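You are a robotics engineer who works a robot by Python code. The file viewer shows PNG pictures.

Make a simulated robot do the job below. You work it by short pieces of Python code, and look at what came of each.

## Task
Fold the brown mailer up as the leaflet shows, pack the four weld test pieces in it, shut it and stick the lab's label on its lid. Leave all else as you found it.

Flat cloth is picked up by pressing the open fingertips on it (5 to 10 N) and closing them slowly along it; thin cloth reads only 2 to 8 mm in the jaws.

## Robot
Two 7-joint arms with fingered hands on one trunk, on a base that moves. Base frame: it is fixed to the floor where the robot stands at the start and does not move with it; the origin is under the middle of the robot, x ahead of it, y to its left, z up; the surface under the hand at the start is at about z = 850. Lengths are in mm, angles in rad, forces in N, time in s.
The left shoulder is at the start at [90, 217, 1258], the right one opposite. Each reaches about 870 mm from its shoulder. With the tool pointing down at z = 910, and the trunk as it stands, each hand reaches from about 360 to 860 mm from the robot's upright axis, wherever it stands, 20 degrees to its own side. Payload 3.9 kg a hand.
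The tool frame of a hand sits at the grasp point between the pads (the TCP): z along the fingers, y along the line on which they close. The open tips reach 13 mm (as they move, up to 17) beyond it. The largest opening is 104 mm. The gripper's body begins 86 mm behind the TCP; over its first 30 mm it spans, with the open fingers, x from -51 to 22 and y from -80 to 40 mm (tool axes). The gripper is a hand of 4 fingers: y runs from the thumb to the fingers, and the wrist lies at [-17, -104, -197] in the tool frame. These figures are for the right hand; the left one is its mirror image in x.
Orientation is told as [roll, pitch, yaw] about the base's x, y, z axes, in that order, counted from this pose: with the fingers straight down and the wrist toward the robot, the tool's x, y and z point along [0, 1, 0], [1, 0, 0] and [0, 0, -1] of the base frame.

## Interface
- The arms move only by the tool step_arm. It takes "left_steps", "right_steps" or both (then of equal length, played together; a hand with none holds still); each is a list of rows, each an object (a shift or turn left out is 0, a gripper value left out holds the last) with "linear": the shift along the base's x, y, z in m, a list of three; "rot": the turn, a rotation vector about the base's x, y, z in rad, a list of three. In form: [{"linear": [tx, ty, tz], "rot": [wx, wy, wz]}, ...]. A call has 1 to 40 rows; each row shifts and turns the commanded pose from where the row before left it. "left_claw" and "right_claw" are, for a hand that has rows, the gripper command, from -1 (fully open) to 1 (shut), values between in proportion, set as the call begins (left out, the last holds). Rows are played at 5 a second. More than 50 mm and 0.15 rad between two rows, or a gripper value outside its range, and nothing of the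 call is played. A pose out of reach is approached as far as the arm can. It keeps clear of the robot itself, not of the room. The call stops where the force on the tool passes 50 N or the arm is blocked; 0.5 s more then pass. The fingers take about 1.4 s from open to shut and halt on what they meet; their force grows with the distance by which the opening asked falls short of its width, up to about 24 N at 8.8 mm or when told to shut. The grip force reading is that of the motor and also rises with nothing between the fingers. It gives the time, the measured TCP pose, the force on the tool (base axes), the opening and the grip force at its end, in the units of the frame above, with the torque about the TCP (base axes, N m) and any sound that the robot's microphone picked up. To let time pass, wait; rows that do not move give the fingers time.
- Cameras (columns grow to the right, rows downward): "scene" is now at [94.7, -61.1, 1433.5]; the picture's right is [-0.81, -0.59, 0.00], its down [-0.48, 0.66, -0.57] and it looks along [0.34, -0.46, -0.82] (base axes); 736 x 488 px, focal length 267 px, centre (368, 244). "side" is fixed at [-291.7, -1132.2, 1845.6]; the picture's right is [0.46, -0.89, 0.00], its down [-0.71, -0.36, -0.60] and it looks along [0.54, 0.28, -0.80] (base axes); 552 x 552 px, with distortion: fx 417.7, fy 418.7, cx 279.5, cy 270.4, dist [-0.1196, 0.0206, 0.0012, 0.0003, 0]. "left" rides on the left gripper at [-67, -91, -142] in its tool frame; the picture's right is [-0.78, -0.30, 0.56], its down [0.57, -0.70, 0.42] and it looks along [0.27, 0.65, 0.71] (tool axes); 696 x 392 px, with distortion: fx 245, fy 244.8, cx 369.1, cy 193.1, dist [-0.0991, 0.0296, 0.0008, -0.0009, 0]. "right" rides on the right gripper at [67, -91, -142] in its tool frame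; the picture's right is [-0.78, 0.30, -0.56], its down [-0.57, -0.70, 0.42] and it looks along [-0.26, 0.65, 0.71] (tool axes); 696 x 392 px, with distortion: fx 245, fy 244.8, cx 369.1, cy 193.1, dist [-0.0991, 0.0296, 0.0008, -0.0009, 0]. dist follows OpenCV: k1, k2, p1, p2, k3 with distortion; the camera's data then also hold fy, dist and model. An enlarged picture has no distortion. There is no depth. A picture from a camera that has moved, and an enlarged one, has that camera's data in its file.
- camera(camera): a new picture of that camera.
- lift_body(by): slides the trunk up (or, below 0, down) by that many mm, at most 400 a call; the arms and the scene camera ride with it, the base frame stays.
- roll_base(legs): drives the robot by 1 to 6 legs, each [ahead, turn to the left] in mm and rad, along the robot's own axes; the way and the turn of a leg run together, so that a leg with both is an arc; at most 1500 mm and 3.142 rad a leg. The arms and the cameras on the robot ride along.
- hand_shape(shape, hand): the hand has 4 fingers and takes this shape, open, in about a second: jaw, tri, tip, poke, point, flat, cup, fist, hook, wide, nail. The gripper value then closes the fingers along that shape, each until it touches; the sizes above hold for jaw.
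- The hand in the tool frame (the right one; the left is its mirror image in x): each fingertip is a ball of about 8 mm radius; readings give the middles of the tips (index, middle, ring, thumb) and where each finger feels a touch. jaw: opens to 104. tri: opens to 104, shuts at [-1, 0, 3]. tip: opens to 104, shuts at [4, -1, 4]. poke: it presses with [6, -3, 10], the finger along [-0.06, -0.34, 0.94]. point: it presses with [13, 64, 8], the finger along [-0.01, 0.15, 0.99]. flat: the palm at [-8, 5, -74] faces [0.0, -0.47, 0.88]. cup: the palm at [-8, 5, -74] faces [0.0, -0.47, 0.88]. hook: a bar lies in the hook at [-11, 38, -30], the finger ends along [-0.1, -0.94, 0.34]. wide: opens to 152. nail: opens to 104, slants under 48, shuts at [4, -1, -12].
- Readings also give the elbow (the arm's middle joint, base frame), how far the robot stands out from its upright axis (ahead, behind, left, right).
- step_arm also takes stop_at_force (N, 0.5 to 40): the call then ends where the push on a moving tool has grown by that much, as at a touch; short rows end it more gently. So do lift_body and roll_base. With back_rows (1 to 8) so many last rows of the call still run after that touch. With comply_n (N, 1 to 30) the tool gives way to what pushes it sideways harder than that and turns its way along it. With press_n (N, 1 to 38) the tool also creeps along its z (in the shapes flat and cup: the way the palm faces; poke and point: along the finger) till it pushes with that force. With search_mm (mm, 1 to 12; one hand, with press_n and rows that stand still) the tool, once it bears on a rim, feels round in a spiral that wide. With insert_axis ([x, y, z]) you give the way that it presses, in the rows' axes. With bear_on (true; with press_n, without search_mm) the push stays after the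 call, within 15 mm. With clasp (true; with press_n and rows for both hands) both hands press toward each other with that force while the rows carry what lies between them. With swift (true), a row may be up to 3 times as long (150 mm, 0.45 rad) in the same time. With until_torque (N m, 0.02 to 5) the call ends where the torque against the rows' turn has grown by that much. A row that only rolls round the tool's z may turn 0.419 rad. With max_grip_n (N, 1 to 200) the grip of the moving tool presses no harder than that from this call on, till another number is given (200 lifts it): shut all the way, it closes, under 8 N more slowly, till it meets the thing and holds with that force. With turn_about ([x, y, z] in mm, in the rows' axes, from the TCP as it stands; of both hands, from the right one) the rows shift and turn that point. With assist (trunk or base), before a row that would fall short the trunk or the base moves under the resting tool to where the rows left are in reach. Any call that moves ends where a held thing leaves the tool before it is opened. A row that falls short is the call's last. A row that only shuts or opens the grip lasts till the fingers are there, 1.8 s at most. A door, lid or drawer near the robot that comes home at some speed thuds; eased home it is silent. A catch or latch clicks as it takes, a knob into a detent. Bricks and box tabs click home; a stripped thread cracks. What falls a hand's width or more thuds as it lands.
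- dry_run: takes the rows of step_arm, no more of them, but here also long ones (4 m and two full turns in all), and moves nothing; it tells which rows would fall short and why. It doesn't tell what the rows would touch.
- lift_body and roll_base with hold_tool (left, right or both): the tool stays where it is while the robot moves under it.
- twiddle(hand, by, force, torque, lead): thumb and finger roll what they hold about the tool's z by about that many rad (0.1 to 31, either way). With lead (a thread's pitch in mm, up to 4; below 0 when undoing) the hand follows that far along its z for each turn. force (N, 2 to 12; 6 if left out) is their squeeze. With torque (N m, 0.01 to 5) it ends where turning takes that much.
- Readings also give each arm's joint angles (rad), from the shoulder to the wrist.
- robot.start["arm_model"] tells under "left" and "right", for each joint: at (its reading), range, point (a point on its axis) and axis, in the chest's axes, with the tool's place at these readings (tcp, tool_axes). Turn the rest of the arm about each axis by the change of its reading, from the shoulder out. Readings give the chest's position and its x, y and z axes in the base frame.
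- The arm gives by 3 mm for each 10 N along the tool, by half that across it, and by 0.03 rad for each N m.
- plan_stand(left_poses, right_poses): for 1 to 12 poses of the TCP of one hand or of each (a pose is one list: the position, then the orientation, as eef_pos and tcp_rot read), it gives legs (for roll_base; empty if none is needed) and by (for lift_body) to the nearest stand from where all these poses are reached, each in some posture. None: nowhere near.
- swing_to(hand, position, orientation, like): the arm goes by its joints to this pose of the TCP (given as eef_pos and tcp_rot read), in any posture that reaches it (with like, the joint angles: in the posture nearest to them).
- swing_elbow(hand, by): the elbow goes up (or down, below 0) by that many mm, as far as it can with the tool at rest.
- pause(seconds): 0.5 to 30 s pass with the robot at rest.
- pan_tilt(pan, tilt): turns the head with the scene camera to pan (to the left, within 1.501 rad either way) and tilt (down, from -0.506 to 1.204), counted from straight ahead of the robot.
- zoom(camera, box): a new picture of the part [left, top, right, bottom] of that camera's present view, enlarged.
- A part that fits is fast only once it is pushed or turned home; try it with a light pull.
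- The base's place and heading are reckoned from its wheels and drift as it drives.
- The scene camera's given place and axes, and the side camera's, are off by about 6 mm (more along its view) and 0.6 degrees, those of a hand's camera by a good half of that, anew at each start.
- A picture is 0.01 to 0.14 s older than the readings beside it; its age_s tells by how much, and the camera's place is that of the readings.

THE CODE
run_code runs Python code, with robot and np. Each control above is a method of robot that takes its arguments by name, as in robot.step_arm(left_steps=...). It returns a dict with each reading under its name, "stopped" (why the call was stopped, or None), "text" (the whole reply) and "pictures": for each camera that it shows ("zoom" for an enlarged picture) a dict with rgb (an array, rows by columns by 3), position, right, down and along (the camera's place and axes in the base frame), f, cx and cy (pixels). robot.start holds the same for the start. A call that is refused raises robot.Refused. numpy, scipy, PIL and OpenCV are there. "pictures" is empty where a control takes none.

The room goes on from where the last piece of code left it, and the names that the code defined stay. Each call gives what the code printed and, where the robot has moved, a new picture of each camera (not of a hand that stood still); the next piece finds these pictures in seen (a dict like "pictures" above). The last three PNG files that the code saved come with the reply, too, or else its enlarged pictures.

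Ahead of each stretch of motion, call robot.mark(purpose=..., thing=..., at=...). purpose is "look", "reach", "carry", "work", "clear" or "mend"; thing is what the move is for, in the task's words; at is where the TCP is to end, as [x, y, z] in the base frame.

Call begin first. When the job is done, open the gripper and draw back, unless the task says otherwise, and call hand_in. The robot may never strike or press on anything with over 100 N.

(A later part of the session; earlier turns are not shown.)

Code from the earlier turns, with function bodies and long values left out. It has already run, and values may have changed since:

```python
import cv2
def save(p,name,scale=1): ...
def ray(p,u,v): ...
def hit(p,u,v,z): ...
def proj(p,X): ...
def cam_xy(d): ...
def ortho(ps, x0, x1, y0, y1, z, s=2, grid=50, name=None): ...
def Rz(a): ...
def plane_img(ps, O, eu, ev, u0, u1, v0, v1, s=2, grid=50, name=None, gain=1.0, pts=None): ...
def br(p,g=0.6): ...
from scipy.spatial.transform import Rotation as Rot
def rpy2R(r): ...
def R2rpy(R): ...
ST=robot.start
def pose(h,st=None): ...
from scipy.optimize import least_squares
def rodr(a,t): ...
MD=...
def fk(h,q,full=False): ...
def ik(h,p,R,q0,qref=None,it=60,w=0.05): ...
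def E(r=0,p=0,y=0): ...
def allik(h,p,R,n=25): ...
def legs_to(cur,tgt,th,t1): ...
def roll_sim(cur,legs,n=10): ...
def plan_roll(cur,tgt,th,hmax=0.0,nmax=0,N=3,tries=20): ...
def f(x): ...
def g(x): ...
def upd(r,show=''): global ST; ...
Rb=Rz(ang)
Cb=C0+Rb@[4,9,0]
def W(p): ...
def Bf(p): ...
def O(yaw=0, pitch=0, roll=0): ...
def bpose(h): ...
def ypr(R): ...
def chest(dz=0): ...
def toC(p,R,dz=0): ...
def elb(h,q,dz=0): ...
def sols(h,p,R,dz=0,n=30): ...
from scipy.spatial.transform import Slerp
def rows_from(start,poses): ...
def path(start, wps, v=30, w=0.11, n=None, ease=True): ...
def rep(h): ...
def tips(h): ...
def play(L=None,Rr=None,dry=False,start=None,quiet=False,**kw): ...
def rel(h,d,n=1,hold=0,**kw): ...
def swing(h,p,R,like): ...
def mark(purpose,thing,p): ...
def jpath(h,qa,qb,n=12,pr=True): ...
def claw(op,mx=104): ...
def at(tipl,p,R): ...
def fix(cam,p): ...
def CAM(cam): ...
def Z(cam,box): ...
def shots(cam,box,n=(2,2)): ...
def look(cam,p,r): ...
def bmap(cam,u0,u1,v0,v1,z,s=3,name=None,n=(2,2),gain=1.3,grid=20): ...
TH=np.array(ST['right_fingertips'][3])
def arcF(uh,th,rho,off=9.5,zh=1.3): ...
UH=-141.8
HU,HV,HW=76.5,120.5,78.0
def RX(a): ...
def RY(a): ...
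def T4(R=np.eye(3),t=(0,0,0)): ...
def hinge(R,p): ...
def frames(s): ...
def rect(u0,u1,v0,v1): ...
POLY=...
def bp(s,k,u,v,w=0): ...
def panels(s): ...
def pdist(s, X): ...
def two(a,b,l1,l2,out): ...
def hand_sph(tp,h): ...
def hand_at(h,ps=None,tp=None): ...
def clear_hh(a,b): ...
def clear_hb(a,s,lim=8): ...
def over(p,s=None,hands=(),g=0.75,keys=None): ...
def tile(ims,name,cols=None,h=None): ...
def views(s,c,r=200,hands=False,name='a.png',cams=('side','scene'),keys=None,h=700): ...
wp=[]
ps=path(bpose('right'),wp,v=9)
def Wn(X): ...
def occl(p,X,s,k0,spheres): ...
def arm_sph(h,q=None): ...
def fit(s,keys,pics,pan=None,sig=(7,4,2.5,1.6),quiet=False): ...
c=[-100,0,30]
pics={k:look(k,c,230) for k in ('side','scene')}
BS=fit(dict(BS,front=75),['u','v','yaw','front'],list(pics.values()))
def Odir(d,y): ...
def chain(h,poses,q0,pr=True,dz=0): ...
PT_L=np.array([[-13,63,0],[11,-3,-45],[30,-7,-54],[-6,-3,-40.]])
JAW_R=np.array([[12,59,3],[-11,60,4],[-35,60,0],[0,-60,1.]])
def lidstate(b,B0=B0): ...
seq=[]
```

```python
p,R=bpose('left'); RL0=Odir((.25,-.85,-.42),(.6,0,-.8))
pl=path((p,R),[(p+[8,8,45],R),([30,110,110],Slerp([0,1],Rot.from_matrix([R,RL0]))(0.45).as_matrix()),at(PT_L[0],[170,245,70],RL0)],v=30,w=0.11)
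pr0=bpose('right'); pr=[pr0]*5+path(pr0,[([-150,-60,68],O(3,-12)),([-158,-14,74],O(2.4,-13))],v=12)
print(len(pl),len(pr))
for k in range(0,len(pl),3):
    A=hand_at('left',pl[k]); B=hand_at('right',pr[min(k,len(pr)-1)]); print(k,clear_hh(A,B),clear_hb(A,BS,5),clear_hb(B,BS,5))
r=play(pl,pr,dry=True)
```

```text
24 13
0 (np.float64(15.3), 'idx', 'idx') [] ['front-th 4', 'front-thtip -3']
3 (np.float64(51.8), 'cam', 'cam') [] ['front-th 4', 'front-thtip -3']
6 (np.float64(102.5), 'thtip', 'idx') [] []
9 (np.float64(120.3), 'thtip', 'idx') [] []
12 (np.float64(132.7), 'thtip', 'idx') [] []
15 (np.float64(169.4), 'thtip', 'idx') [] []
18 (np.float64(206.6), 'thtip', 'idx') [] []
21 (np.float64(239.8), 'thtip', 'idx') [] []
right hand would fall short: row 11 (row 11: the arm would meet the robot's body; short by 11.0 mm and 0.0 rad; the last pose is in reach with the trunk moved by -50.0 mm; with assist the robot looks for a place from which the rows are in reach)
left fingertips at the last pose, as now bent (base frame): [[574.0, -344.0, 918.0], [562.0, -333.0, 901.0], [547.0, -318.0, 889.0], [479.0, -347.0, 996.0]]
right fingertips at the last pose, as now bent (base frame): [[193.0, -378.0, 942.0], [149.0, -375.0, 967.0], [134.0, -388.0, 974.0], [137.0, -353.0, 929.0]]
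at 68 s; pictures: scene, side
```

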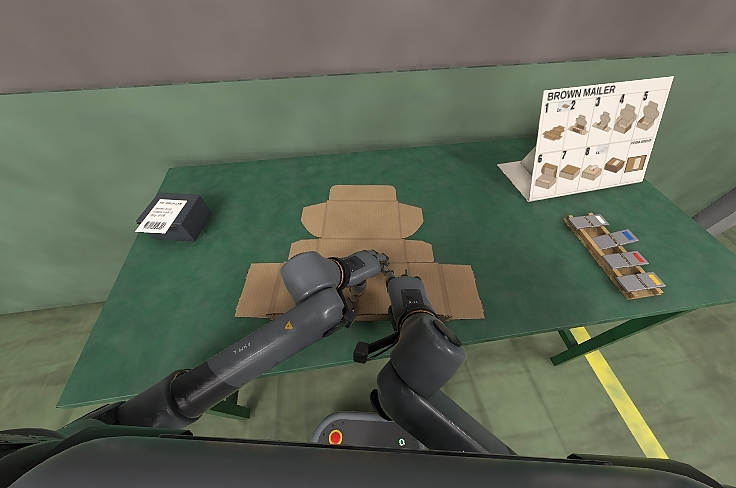

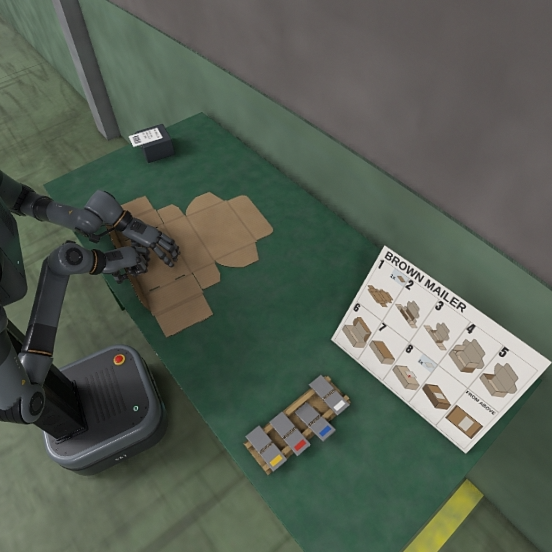

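```python
pr=[pr0]*5+path(pr0,[([-148,-60,66],O(3,-6)),([-156,-14,72],O(2.4,-1))],v=12)
for k in range(5,len(pr),2): print(k,clear_hb(hand_at('right',pr[k]),BS,5))
r=play(pl,pr,dry=True)
if 'every row is in reach' in r['text']:
    mark('reach','brown mailer front wall',[-156,-14,72])
    play(pl,pr)
    r=upd(robot.hand_shape(shape='jaw',hand='right')); r=upd(robot.hand_shape(shape='point',hand='left'))
    print(ST['left_fingertips'],ST['right_fingertips'],tips('left').round(1))
    def refit(keys,c=None,r=260,cams=('side','scene'),s=None,show=True,hands=False,pan=None,sig=(7,4,2.5,1.6),h=640):
        global BS
        s=s or BS; c=c if c is not None else [s['u']+30,s['v'],50]
        pics=[look(k,c,r) for k in cams]; BS=fit(s,keys,pics,pan=pan,sig=sig) if keys else s
        if show: tile([over(p,BS,[hand_at('left'),hand_at('right')] if hands else ()) for p in pics],'a.png',2,h=h)
    refit(['u','v','yaw','front'],hands=True)
```

```text
5 ['front-thtip 2']
7 []
9 []
11 []
every row is in reach
left fingertips at the last pose, as now bent (base frame): [[574.0, -344.0, 918.0], [562.0, -333.0, 901.0], [547.0, -318.0, 889.0], [479.0, -347.0, 996.0]]
right fingertips at the last pose, as now bent (base frame): [[198.0, -381.0, 934.0], [158.0, -381.0, 967.0], [145.0, -395.0, 975.0], [141.0, -356.0, 934.0]]
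left t=74 pos [124.8 213.3  98.8] ypr [ 43.2  42.3 -54.1] F [-0.5  0.4 -0.1] T [0.01 0.01 0.  ] open 102.6 grip 0.1 q [ 0.24  0.32  0.11  1.82  0.7  -1.44  1.5 ]
right t=74 pos [-156.   -13.7   73.3] ypr [ 2.6 -1.3  0.1] F [-0.4 -0.6  0.6] T [-0.04 -0.04  0.01] open 46.6 grip 0.1 q [-0.01  0.22 -1.17  2.28 -0.53 -1.74  0.96]
[[-13.3, 64.6, -1.2], [12.1, -8.6, -51.2], [30.0, -10.1, -58.2], [-21.6, 31.7, -25.7]] [[12.2, 56.4, 2.8], [-11.1, 59.6, 4.6], [-35.6, 58.7, -0.1], [-0.2, -60.2, 0.6]] [[169.4 246.4  63. ]
 [ 96.3 253.8 118.7]
 [ 79.3 260.1 112. ]
 [151.7 250.3 100.7]]
{'u': -65.3, 'v': 6.7, 'yaw': 2.9, 'front': 70.9} n 1387 med 0.7
at 76 s; pictures: scene, right, left, side, a.png
```

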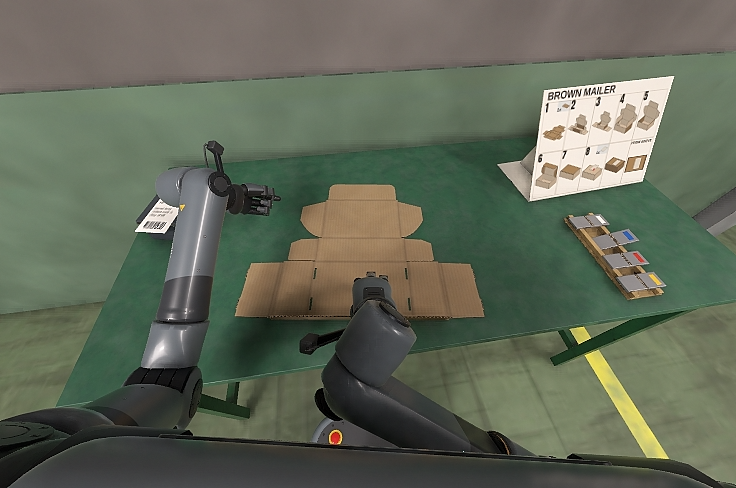

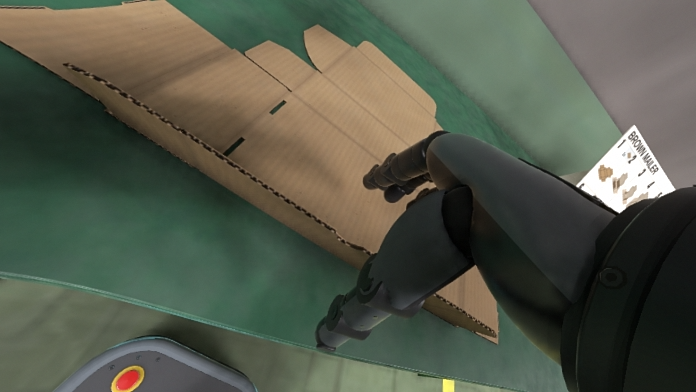

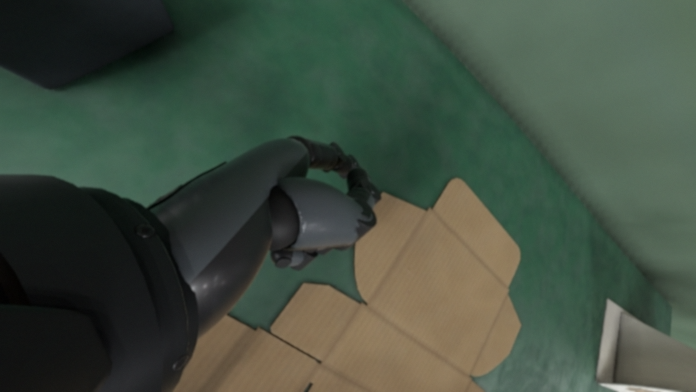

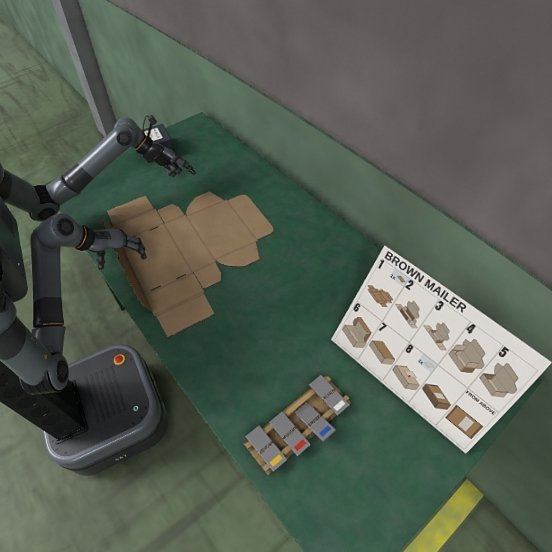

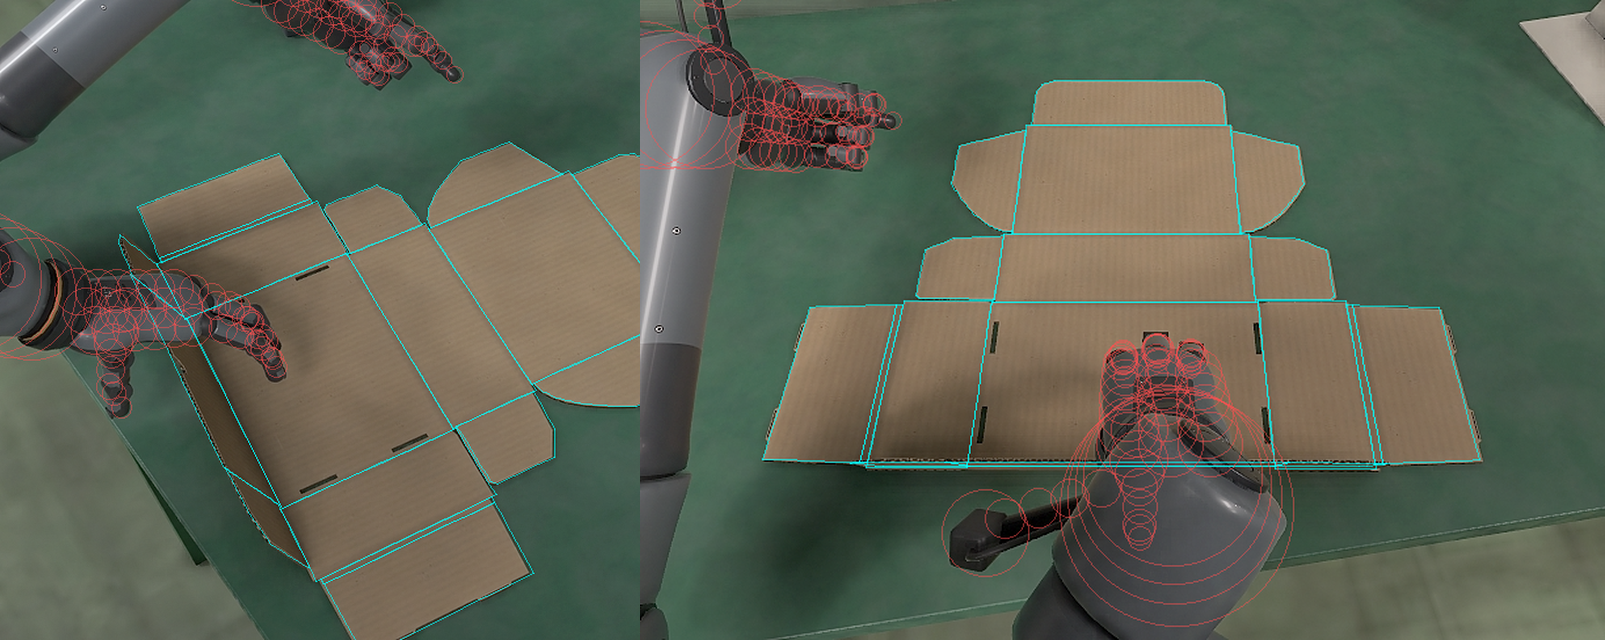

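```python
BS['front']=72
PIN=np.array([0,-0.5,3.5])
def Ob(s,yaw=0,pitch=0,roll=0): return Rz(np.radians(s['yaw']))@O(yaw,pitch,roll)
def pinF(s,th,pitch,rho=56,v=-19,yaw=0): return at(PIN,bp(dict(s,front=th),'front',-HU-rho,v),Ob(s,yaw,pitch))
mark('reach','brown mailer front wall',pinF(BS,72,-2)[0])
play(None,path(bpose('right'),[pinF(BS,72,-2)],n=4),right_claw=claw(30))
rel('right',[0,0,0],n=1,right_claw=1); print(ST['right_fingertips'],ST['left_fingertips'])
ps=path(bpose('right'),[pinF(BS,th,pt) for th,pt in [(85,2),(100,7),(115,12),(129,17)]],v=6)
r=play(None,ps,dry=True)
refit(['u','v','yaw','front'],hands=True,r=150,c=[-130,0,50])
```

```text
right t=78 pos [-158.2  -16.4   57.2] ypr [ 2.6 -1.8 -0. ] F [ 0.2 -0.8  0.4] T [-0.01  0.02 -0.03] open 34.9 grip 2.7 q [-0.04  0.26 -1.17  2.26 -0.54 -1.68  0.99]
  > right_touch: [[6.6, 0.2, 5.3], [-11.4, 0.1, 3.7], [-29.1, -1.1, 1.6], [-0.2, -3.8, 1.3]]
right t=80 pos [-155.3  -17.2   55.5] ypr [ 2.7 -2.  -0.1] F [1.5 0.4 1.9] T [ 0.03 -0.12  0.06] open 0.0 grip 24.3 q [-0.04  0.26 -1.17  2.27 -0.54 -1.68  0.99]
[[6.9, 4.7, 3.8], [-11.0, 4.2, 3.1], [-29.6, 4.2, 0.5], [-0.4, -10.0, 1.8]] [[-13.8, 63.8, 0.3], [10.5, -6.9, -55.2], [30.5, -10.0, -61.5], [-18.5, 29.5, -26.0]]
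every row is in reach
right fingertips at the last pose, as now bent (base frame): [[215.0, -397.0, 894.0], [206.0, -413.0, 894.0], [196.0, -429.0, 898.0], [200.0, -396.0, 900.0]]
{'u': -69.5, 'v': 2.5, 'yaw': 2.5, 'front': 72.5} n 746 med 0.8
at 80 s; pictures: scene, right, left, side, a.png
```

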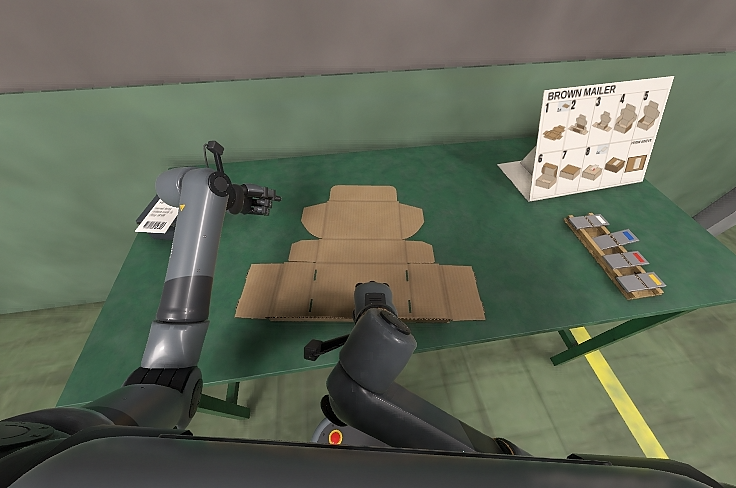

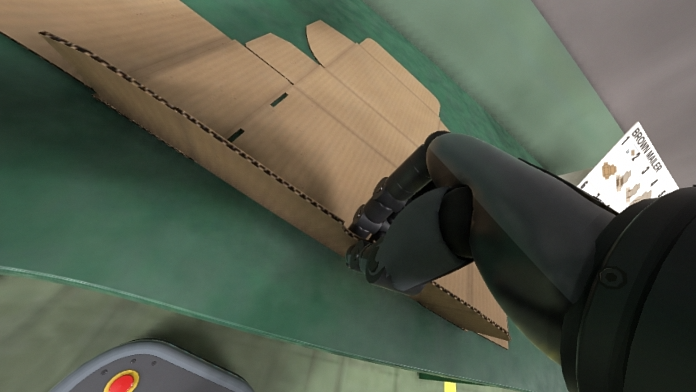

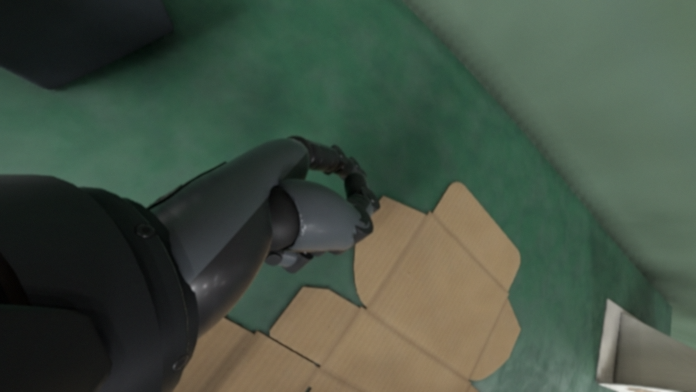

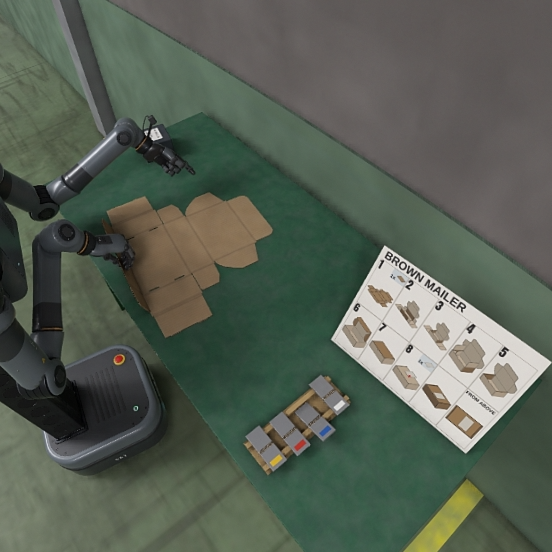

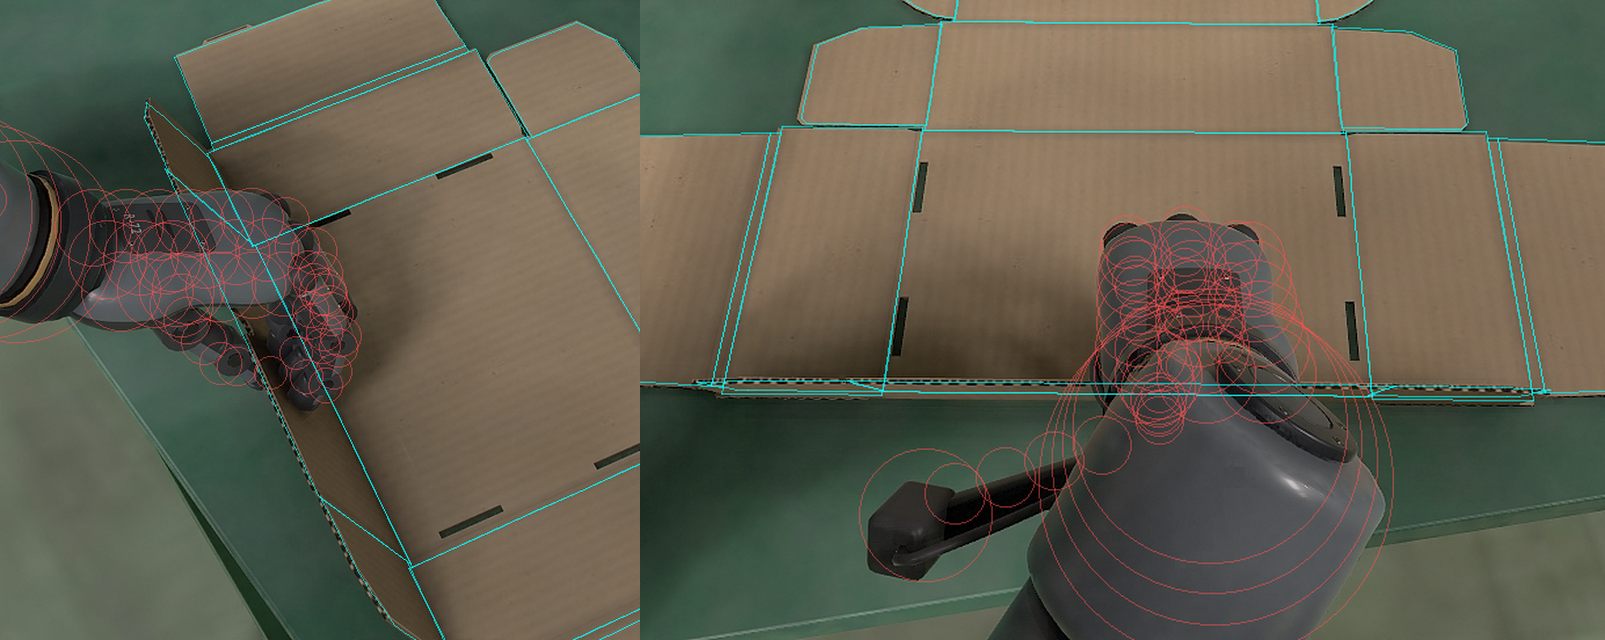

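```python
PIN=np.array([0,-2.7,2.5]); BS.update(u=-68,v=4)
p,R=bpose('right'); pc=p+R@PIN; hg=bp(BS,'base',-HU,-19); rho=np.hypot(pc[0]-hg[0],pc[2]-hg[2]); print(pc,hg,rho)
wp=[pinF(BS,th,pt,rho=rho,v=-18) for th,pt in [(85,2),(100,7),(115,12),(129,17)]]
ps=path((p,R),wp,v=6)
mark('work','brown mailer front wall',wp[-1][0])
r=play(None,[(p,R)]*2+ps+[ps[-1]]*2,press_n=8); print(ST['right_fingertips'])
BS['front']=126; refit(['u','v','yaw','front'],r=230,c=[-90,0,50])
```

```text
[-157.90272303  -17.36387213   52.90705164] [-143.59842059  -18.31879934    1.3       ] 53.552785610809735
  > right_touch: [[6.7, -0.7, 2.4], [-10.9, -0.5, 2.2], [-29.9, 0.5, -0.9], [0.5, -3.2, 3.7]]
right t=83 pos [-108.4  -15.1   48.7] ypr [ 2.8 17.4  0.1] F [-2.6  1.   8.1] T [0.09 0.12 0.07] open 0.0 grip 24.4 q [ 0.12  0.03 -0.86  2.07 -0.16 -1.89  0.79]
[[6.9, 4.7, 3.8], [-11.1, 6.7, 4.5], [-30.1, 6.2, 1.5], [-0.4, -7.9, 0.8]]
{'u': -70.3, 'v': 5.4, 'yaw': 1.8, 'front': 123.4} n 1086 med 0.6
at 83 s; pictures: scene, right, side, a.png
```

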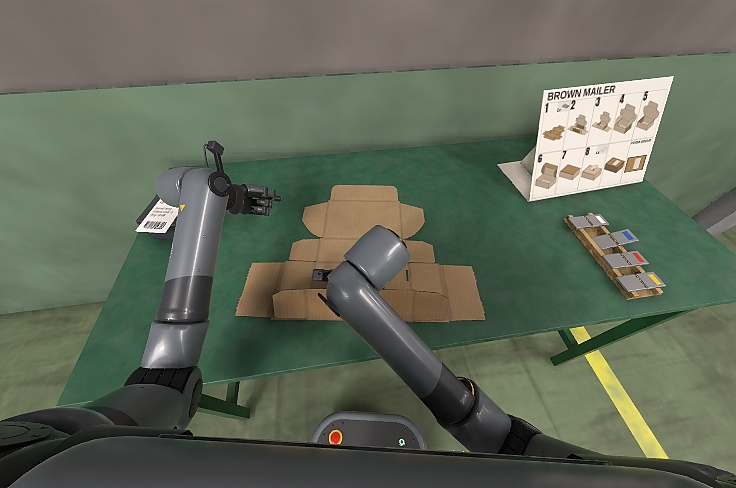

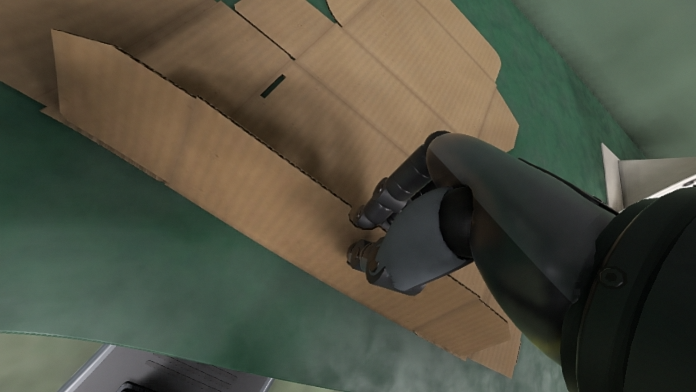

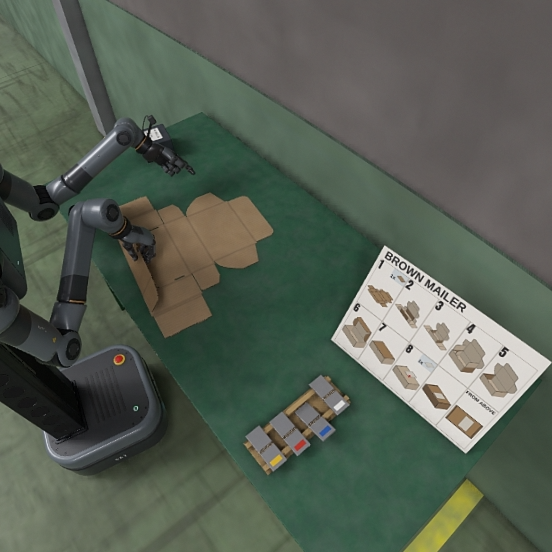

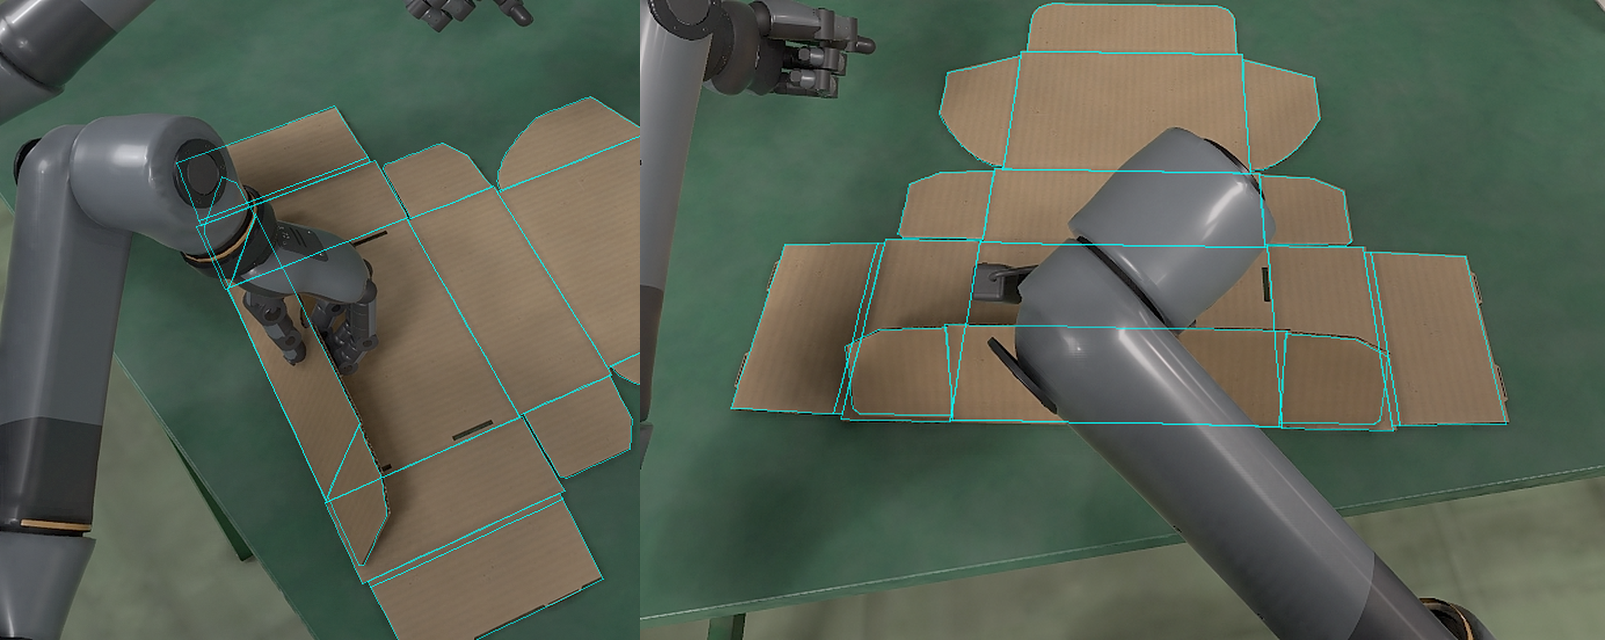

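```python
p,R=bpose('right')
r=play(None,path((p,R),[(p+[5,0,-3.3],R)],n=3)+[(p+[5,0,-3.3],R)],press_n=8)
BS['front']=128; refit(['u','v','yaw','front'],r=230,c=[-90,0,50],show=False)
p,R=bpose('right'); pc=p+R@PIN; hg=bp(BS,'base',-HU,-19); rho=np.hypot(pc[0]-hg[0],pc[2]-hg[2]); th0=np.degrees(np.arctan2(pc[2]-hg[2],hg[0]-pc[0])); print(rho,th0)
wp=[pinF(BS,th+th0-BS['front'],pt,rho=rho,v=-18) for th,pt in [(115,13),(102,9),(90,5)]]
r=play(None,path((p,R),wp,v=7),press_n=4)
BS['front']=90; refit(['u','v','yaw','front'],r=230,c=[-90,0,50])
p,R=bpose('right')
RU=RX(5)@O(0,8)
ps=path((p,R),[(p+[8,0,35],R),([-92,-18,146],RU)],v=14)
r=play(None,ps,dry=True)
```

```text
> right_touch: [[7.5, -0.2, 2.0], [-10.6, 0.5, 1.5], [-30.1, 1.2, -1.0], [0.5, -4.4, 4.1]]
right t=84 pos [-102.3  -15.1   44.6] ypr [ 2.8 17.4  0.2] F [-2.4  0.7 10. ] T [0.08 0.21 0.07] open 0.0 grip 24.2 q [ 0.13  0.02 -0.85  2.05 -0.15 -1.88  0.79]
{'u': -68.3, 'v': 4.8, 'yaw': 1.3, 'front': 127.8} n 1067 med 0.5
56.921871409186 132.86280275814698
  > right_touch: [[7.2, -0.4, 4.6], [-11.0, -0.7, 3.7], [-29.5, -0.8, 0.1], [0.8, -4.6, 1.7]]
right t=86 pos [-137.3  -14.4   58.7] ypr [ 1.1  4.5 -0.2] F [-0.1 -0.1  3.2] T [ 0.11 -0.04  0.07] open 0.0 grip 23.5 q [ 0.02  0.15 -1.06  2.21 -0.41 -1.77  0.92]
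{'u': -67.6, 'v': 4.9, 'yaw': 1.0, 'front': 90.1} n 1222 med 0.7
every row is in reach
right fingertips at the last pose, as now bent (base frame): [[225.0, -409.0, 990.0], [216.0, -424.0, 990.0], [204.0, -440.0, 991.0], [211.0, -407.0, 994.0]]
at 86 s; pictures: scene, right, side, a.png
```

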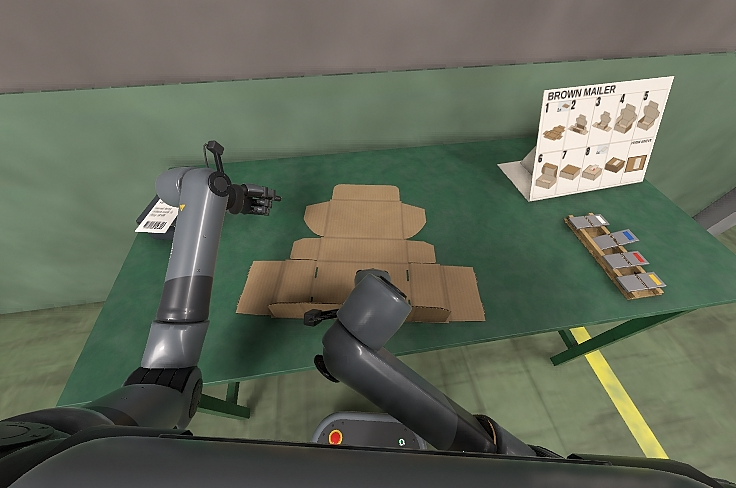

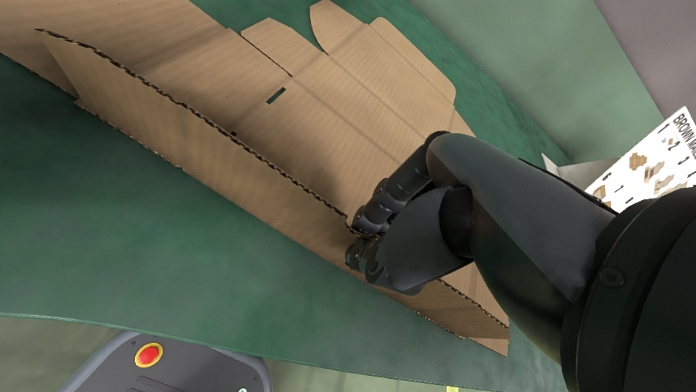

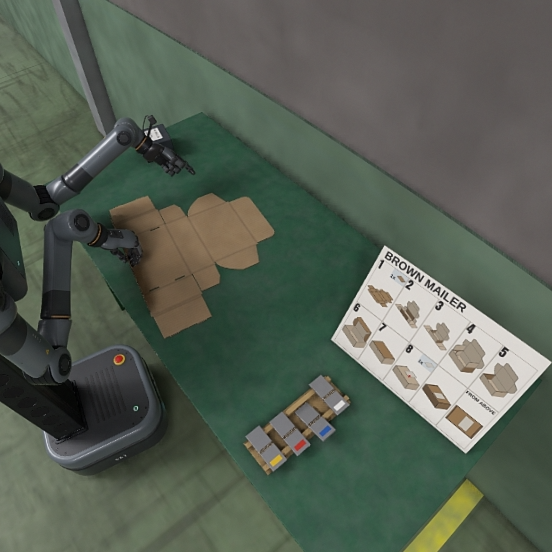

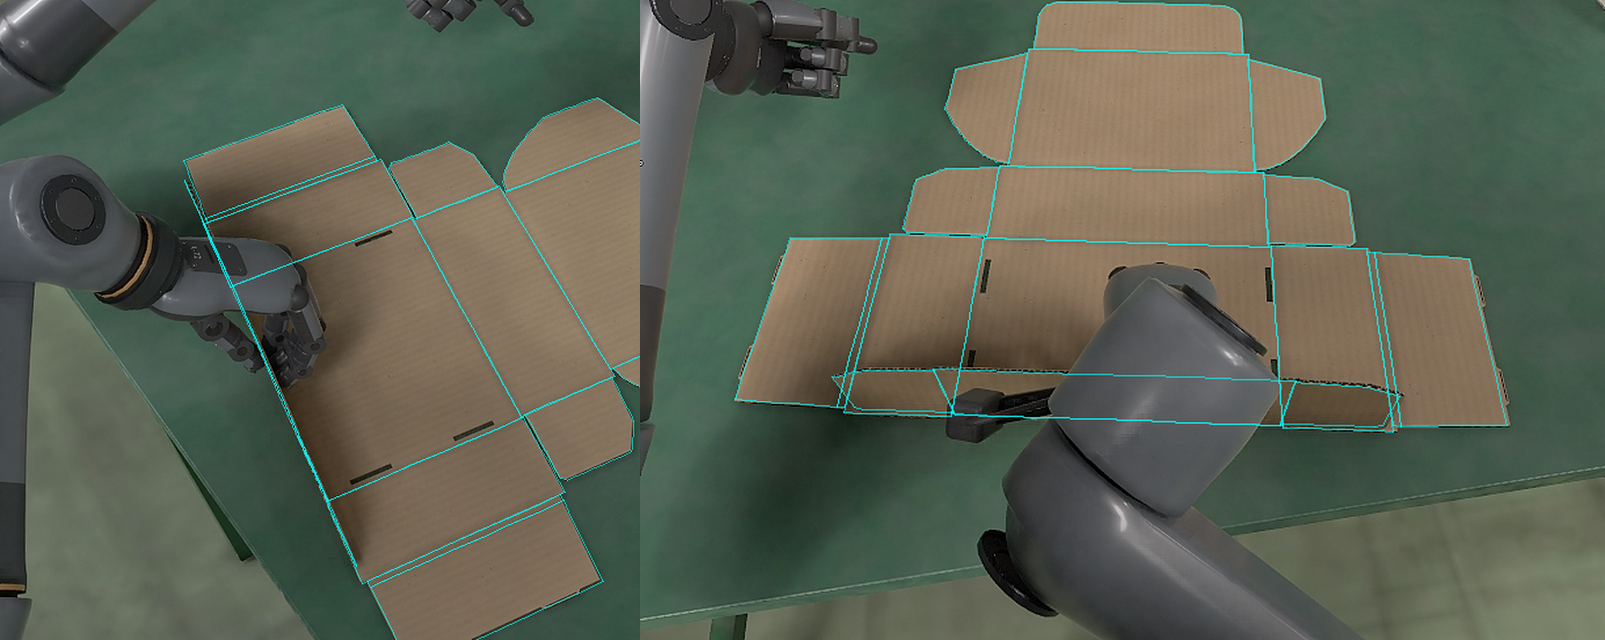

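```python
mark('carry','brown mailer',[-92,-18,146])
play(None,ps+[ps[-1]]); print(ST['right_fingertips'])
p,R=bpose('right'); pc=p+R@PIN
s=dict(BS,yaw=0.5,pitch=15,roll=4,back=4,lid=4,tuck=2,u=0,v=0,z=0); d=pc-bp(s,'front',-HU-57,-18); s.update(u=d[0],v=d[1],z=d[2])
refit(['u','v','z','yaw','pitch','roll','front','back','lid','tuck'],s=s,r=300,c=[60,0,50],sig=(14,9,6,4,2.5,1.6))
print([bp(BS,'dustL',u,v).round() for u,v in [(200,166),(220,179),(272,179),(215,150)]])
a=look('left',[170,170,20],110); save(over(a,BS),'b.png') if False else over(a,BS).save('b.png')
```

```text
> right_touch: [[7.6, 0.1, 4.9], [-11.0, -1.0, 3.2], [-30.2, -2.1, -1.0], [-0.3, -4.5, 1.7]]
right t=88 pos [-91.7 -18.  142.7] ypr [0.3 8.4 4.8] F [ 0.1  0.7 -0.6] T [-0.05 -0.01  0.03] open 0.0 grip 23.8 q [ 0.23 -0.01 -0.83  2.23 -0.21 -2.    0.83]
[[6.6, 3.1, 4.6], [-10.7, 4.7, 3.6], [-30.3, 4.9, -0.9], [0.8, -8.6, 1.6]]
{'u': -32.7, 'v': -0.8, 'z': 70.6, 'yaw': -2.3, 'pitch': 12.5, 'roll': 1.0, 'front': 87.3, 'back': 0.9, 'lid': 3.0, 'tuck': -1.4} n 1192 med 0.5
[array([171., 157.,  36.]), array([191., 169.,  33.]), array([242., 167.,  25.]), array([185., 140.,  33.])]
at 88 s; pictures: scene, right, side, a.png, b.png
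```

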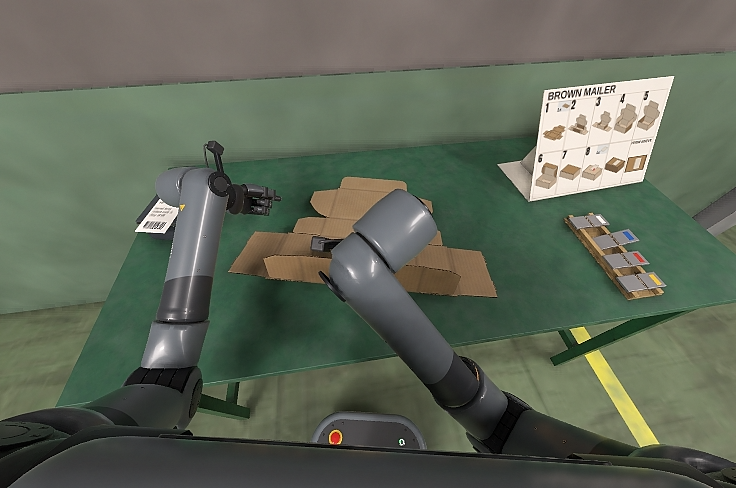

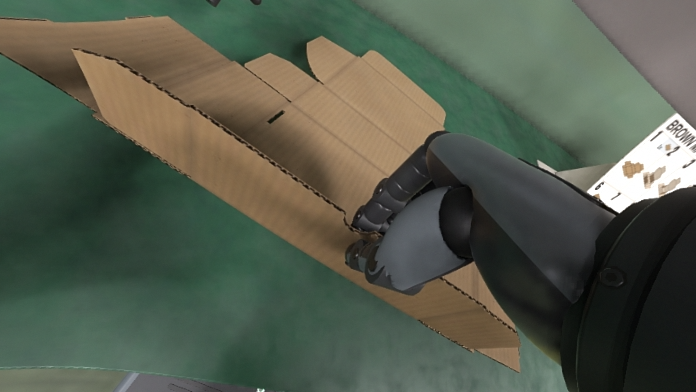

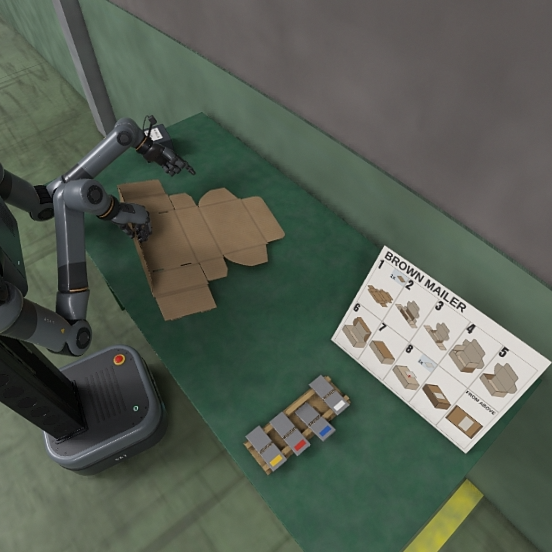

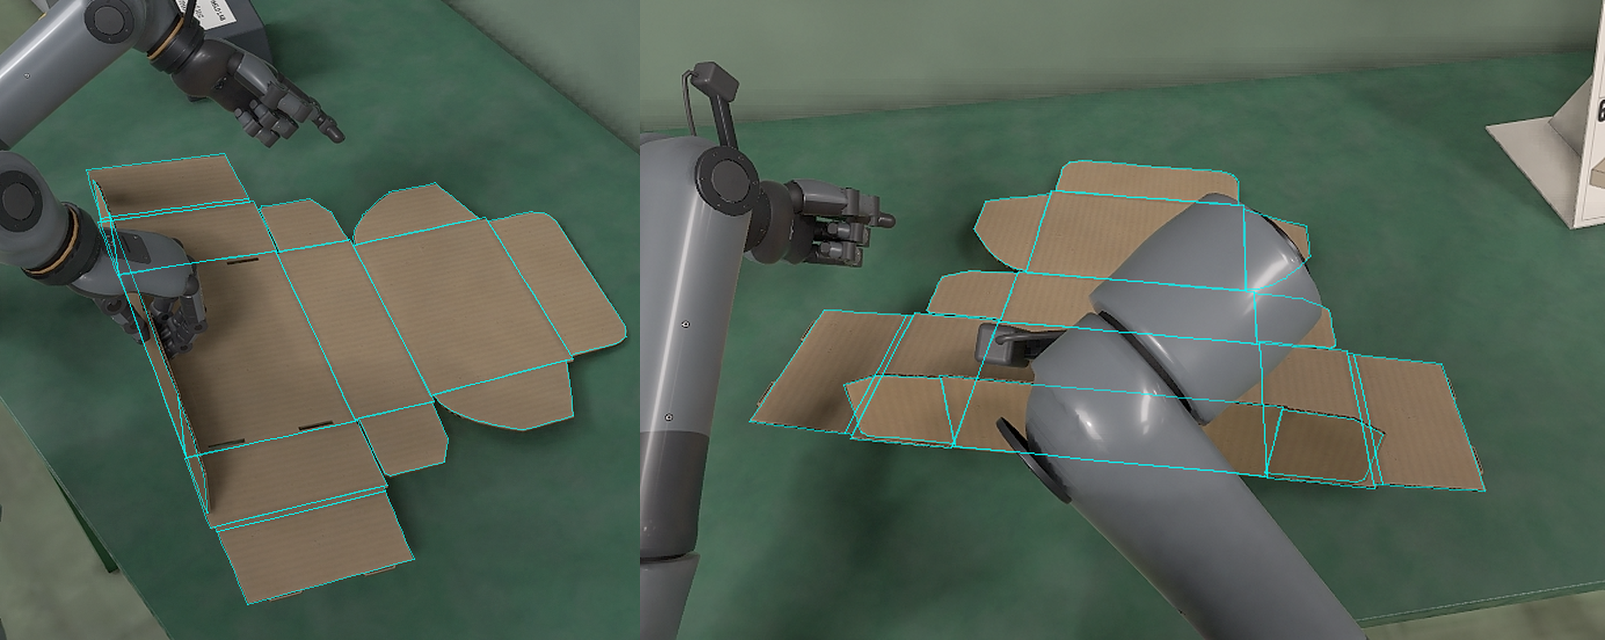

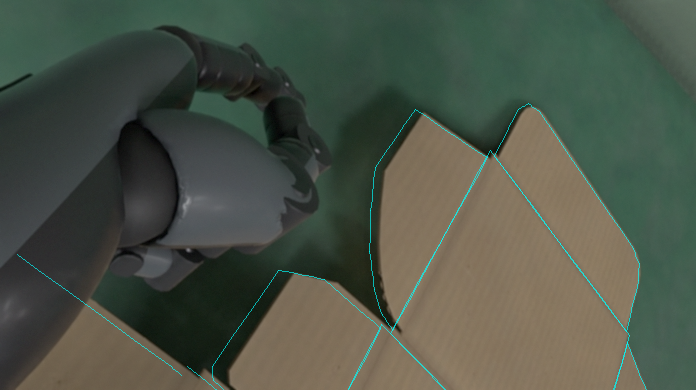

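```python
pics=[look('side',[60,0,50],300),look('scene',[60,0,50],300),look('left',[170,140,20],130),Z('right',[0,0,520,390])]
BS=fit(BS,['u','v','z','yaw','pitch','roll','front','back','lid','tuck','dustL'],pics,sig=(4,2.5,1.6))
print([bp(BS,'dustL',u,v).round() for u,v in [(200,166),(220,179),(272,179),(215,150)]],bp(BS,'tuck',376,85).round(),bp(BS,'tuck',376,-85).round())
PT_L=np.array(ST['left_fingertips'])
tg=bp(BS,'dustL',222,152); 
for d,y in [((.25,-.85,-.42),(.6,0,-.8)),((.25,-.9,-.3),(.5,0,-.85)),((.2,-.93,-.25),(.4,0,-.9))]:
    e=at(PT_L[0],[tg[0],tg[1],11.5],Odir(d,y)); print(d,clear_hb(hand_at('left',e),BS,14))
```

```text
{'u': -32.2, 'v': -1.1, 'z': 71.6, 'yaw': -2.3, 'pitch': 13.0, 'roll': 1.2, 'front': 86.8, 'back': 1.7, 'lid': 2.3, 'tuck': -0.4, 'dustL': 0.3} n 1947 med 0.6
[array([171., 157.,  37.]), array([191., 169.,  34.]), array([243., 167.,  26.]), array([185., 140.,  34.])] [341.  69.   7.] [ 333. -101.    4.]
(0.25, -0.85, -0.42) ['ebL-mid 3', 'ebL-midtip 14', 'ebL-palm -3', 'ebL-ring -9', 'ebL-ringtip 3', 'dustL-idx -3', 'dustL-idxtip 12', 'dustL-mid 5', 'dustL-th 6', 'dustL-thtip 3', 'table-idx 8', 'table-idxtip 4']
(0.25, -0.9, -0.3) ['ebL-mid 9', 'ebL-palm -1', 'ebL-ring -10', 'ebL-ringtip 10', 'dustL-idx 1', 'dustL-idxtip 12', 'dustL-mid 5', 'dustL-th 9', 'dustL-thtip 4', 'table-idx 6', 'table-idxtip 3']
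(0.2, -0.93, -0.25) ['ebL-palm 5', 'ebL-ring -6', 'dustL-idx 1', 'dustL-idxtip 12', 'dustL-mid 7', 'dustL-th 11', 'dustL-thtip 5', 'table-idx 6', 'table-idxtip 4']
at 88 s; pictures: 323_zoom.png, 325_zoom.png, 326_zoom.png
```

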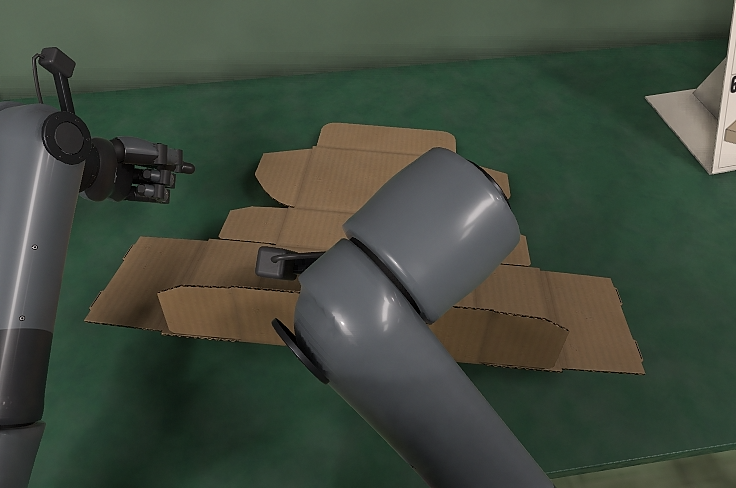

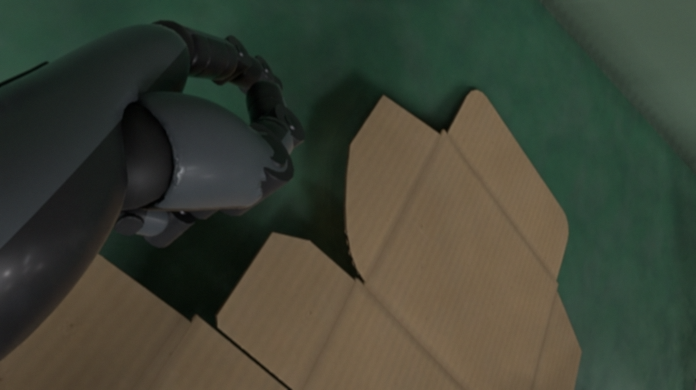

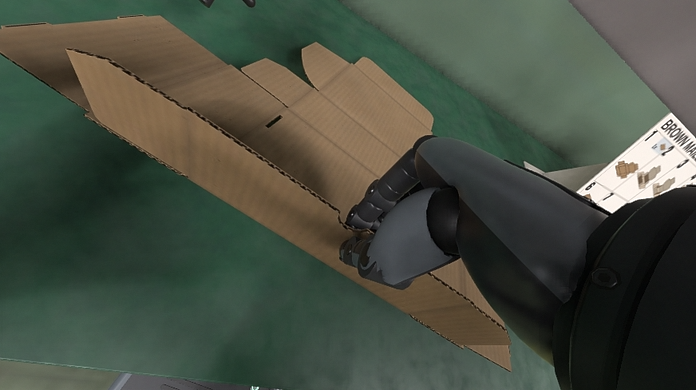

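```python
def minclr(A,s,skip=()):
    best=(99,'')
    for k,d in pdist(s,A[0]).items():
        d=d-A[1]-1.3
        for pk,nm in skip:
            if pk==k: d=np.where(np.char.startswith(A[2],nm),99,d)
        i=d.argmin()
        if d[i]<best[0]: best=(round(float(d[i]),1),k+'-'+A[2][i])
    d=A[0][:,2]-A[1]
    for pk,nm in skip:
        if pk=='table': d=np.where(np.char.startswith(A[2],nm),99,d)
    i=d.argmin()
    if d[i]<best[0]: best=(round(float(d[i]),1),'table-'+A[2][i])
    return best
HP=hand_sph(PT_L,'left')
def hs(ps,HP): return ps[0]+HP[0]@ps[1].T,HP[1],HP[2]
def Ofing(az,el,roll,sg=1):
    # finger points inward (-v for left), turned forward by az, down by el; roll 0: back of the finger down, 90: back of the finger away from the robot
    a,e,r=np.radians([az,el,roll]); d=np.array([np.sin(a)*np.cos(e),-sg*np.cos(a)*np.cos(e),-np.sin(e)])
    dn=np.array([0,0,-1.]); dn=dn-d*(dn@d); dn/=np.linalg.norm(dn); fw=np.cross(d,dn)*sg
    return Odir(d,dn*np.cos(r)+fw*np.sin(r))
print(Ofing(0,20,90).round(2))
Bl=dict(BS,z=BS['z']-3)
for uu in (232,245):
  for az in (-10,0,10):
    for el in (8,16):
      for roll in (25,45):
        tg=bp(Bl,'dustL',uu,157); e=at(PT_L[0],[tg[0],tg[1],12.5],Ofing(az,el,roll)); A=hs(e,HP)
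        print(uu,az,el,roll,minclr(A,Bl,[('dustL','idx'),('table','idx')]),[x for x in clear_hb(A,Bl,6) if 'idx' in x])
```

```text
[[-0.    1.    0.  ]
 [ 0.34  0.   -0.94]
 [-0.94 -0.   -0.34]]
232 -10 8 25 (8.9, 'dustL-thtip') ['dustL-idx 0', 'table-idx 6', 'table-idxtip 5']
232 -10 8 45 (3.2, 'table-ring') ['dustL-idx 1', 'table-idx 6', 'table-idxtip 4']
232 -10 16 25 (11.5, 'dustL-thtip') ['dustL-idx -3', 'table-idxtip 5']
232 -10 16 45 (5.1, 'dustL-thtip') ['dustL-idx -2', 'table-idxtip 5']
232 0 8 25 (8.4, 'dustL-thtip') ['dustL-idx 1', 'table-idx 6', 'table-idxtip 5']
232 0 8 45 (2.9, 'dustL-thtip') ['dustL-idx 2', 'table-idx 6', 'table-idxtip 4']
232 0 16 25 (10.9, 'dustL-mid') ['dustL-idx -3', 'table-idxtip 5']
232 0 16 45 (0.7, 'ebL-ring') ['dustL-idx -2', 'table-idxtip 4']
232 10 8 25 (6.5, 'ebL-ring') ['dustL-idx 1', 'table-idx 6', 'table-idxtip 5']
232 10 8 45 (-4.3, 'ebL-ring') ['dustL-idx 2', 'table-idx 6', 'table-idxtip 4']
232 10 16 25 (6.8, 'ebL-ring') ['dustL-idx -2', 'table-idxtip 5']
232 10 16 45 (-9.2, 'ebL-ring') ['dustL-idx -1', 'table-idxtip 4']
245 -10 8 25 (9.0, 'dustL-mid') ['dustL-idx -1', 'dustL-idxtip 5', 'table-idx 6', 'table-idxtip 5']
245 -10 8 45 (3.2, 'table-ring') ['dustL-idx -1', 'dustL-idxtip 5', 'table-idx 6', 'table-idxtip 4']
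245 -10 16 25 (8.7, 'dustL-mid') ['dustL-idx -5', 'dustL-idxtip 5', 'table-idxtip 5']
245 -10 16 45 (6.6, 'dustL-thtip') ['dustL-idx -4', 'dustL-idxtip 5', 'table-idxtip 5']
245 0 8 25 (6.7, 'dustL-mid') ['dustL-idx -1', 'dustL-idxtip 5', 'table-idx 6', 'table-idxtip 5']
245 0 8 45 (3.2, 'table-ring') ['dustL-idx -0', 'dustL-idxtip 5', 'table-idx 6', 'table-idxtip 4']
245 0 16 25 (6.2, 'dustL-mid') ['dustL-idx -5', 'dustL-idxtip 5', 'table-idxtip 5']
245 0 16 45 (6.2, 'dustL-thtip') ['dustL-idx -4', 'dustL-idxtip 5', 'table-idxtip 4']
245 10 8 25 (3.2, 'dustL-mid') ['dustL-idx -1', 'dustL-idxtip 5', 'table-idx 6', 'table-idxtip 5']
245 10 8 45 (2.9, 'dustL-thtip') ['dustL-idx 0', 'dustL-idxtip 5', 'table-idx 6', 'table-idxtip 4']
245 10 16 25 (3.1, 'dustL-mid') ['dustL-idx -4', 'dustL-idxtip 5', 'table-idxtip 5']
245 10 16 45 (1.1, 'ebL-ring') ['dustL-idx -3', 'dustL-idxtip 5', 'table-idxtip 4']
at 88 s; pictures: none, as the robot has not moved
```

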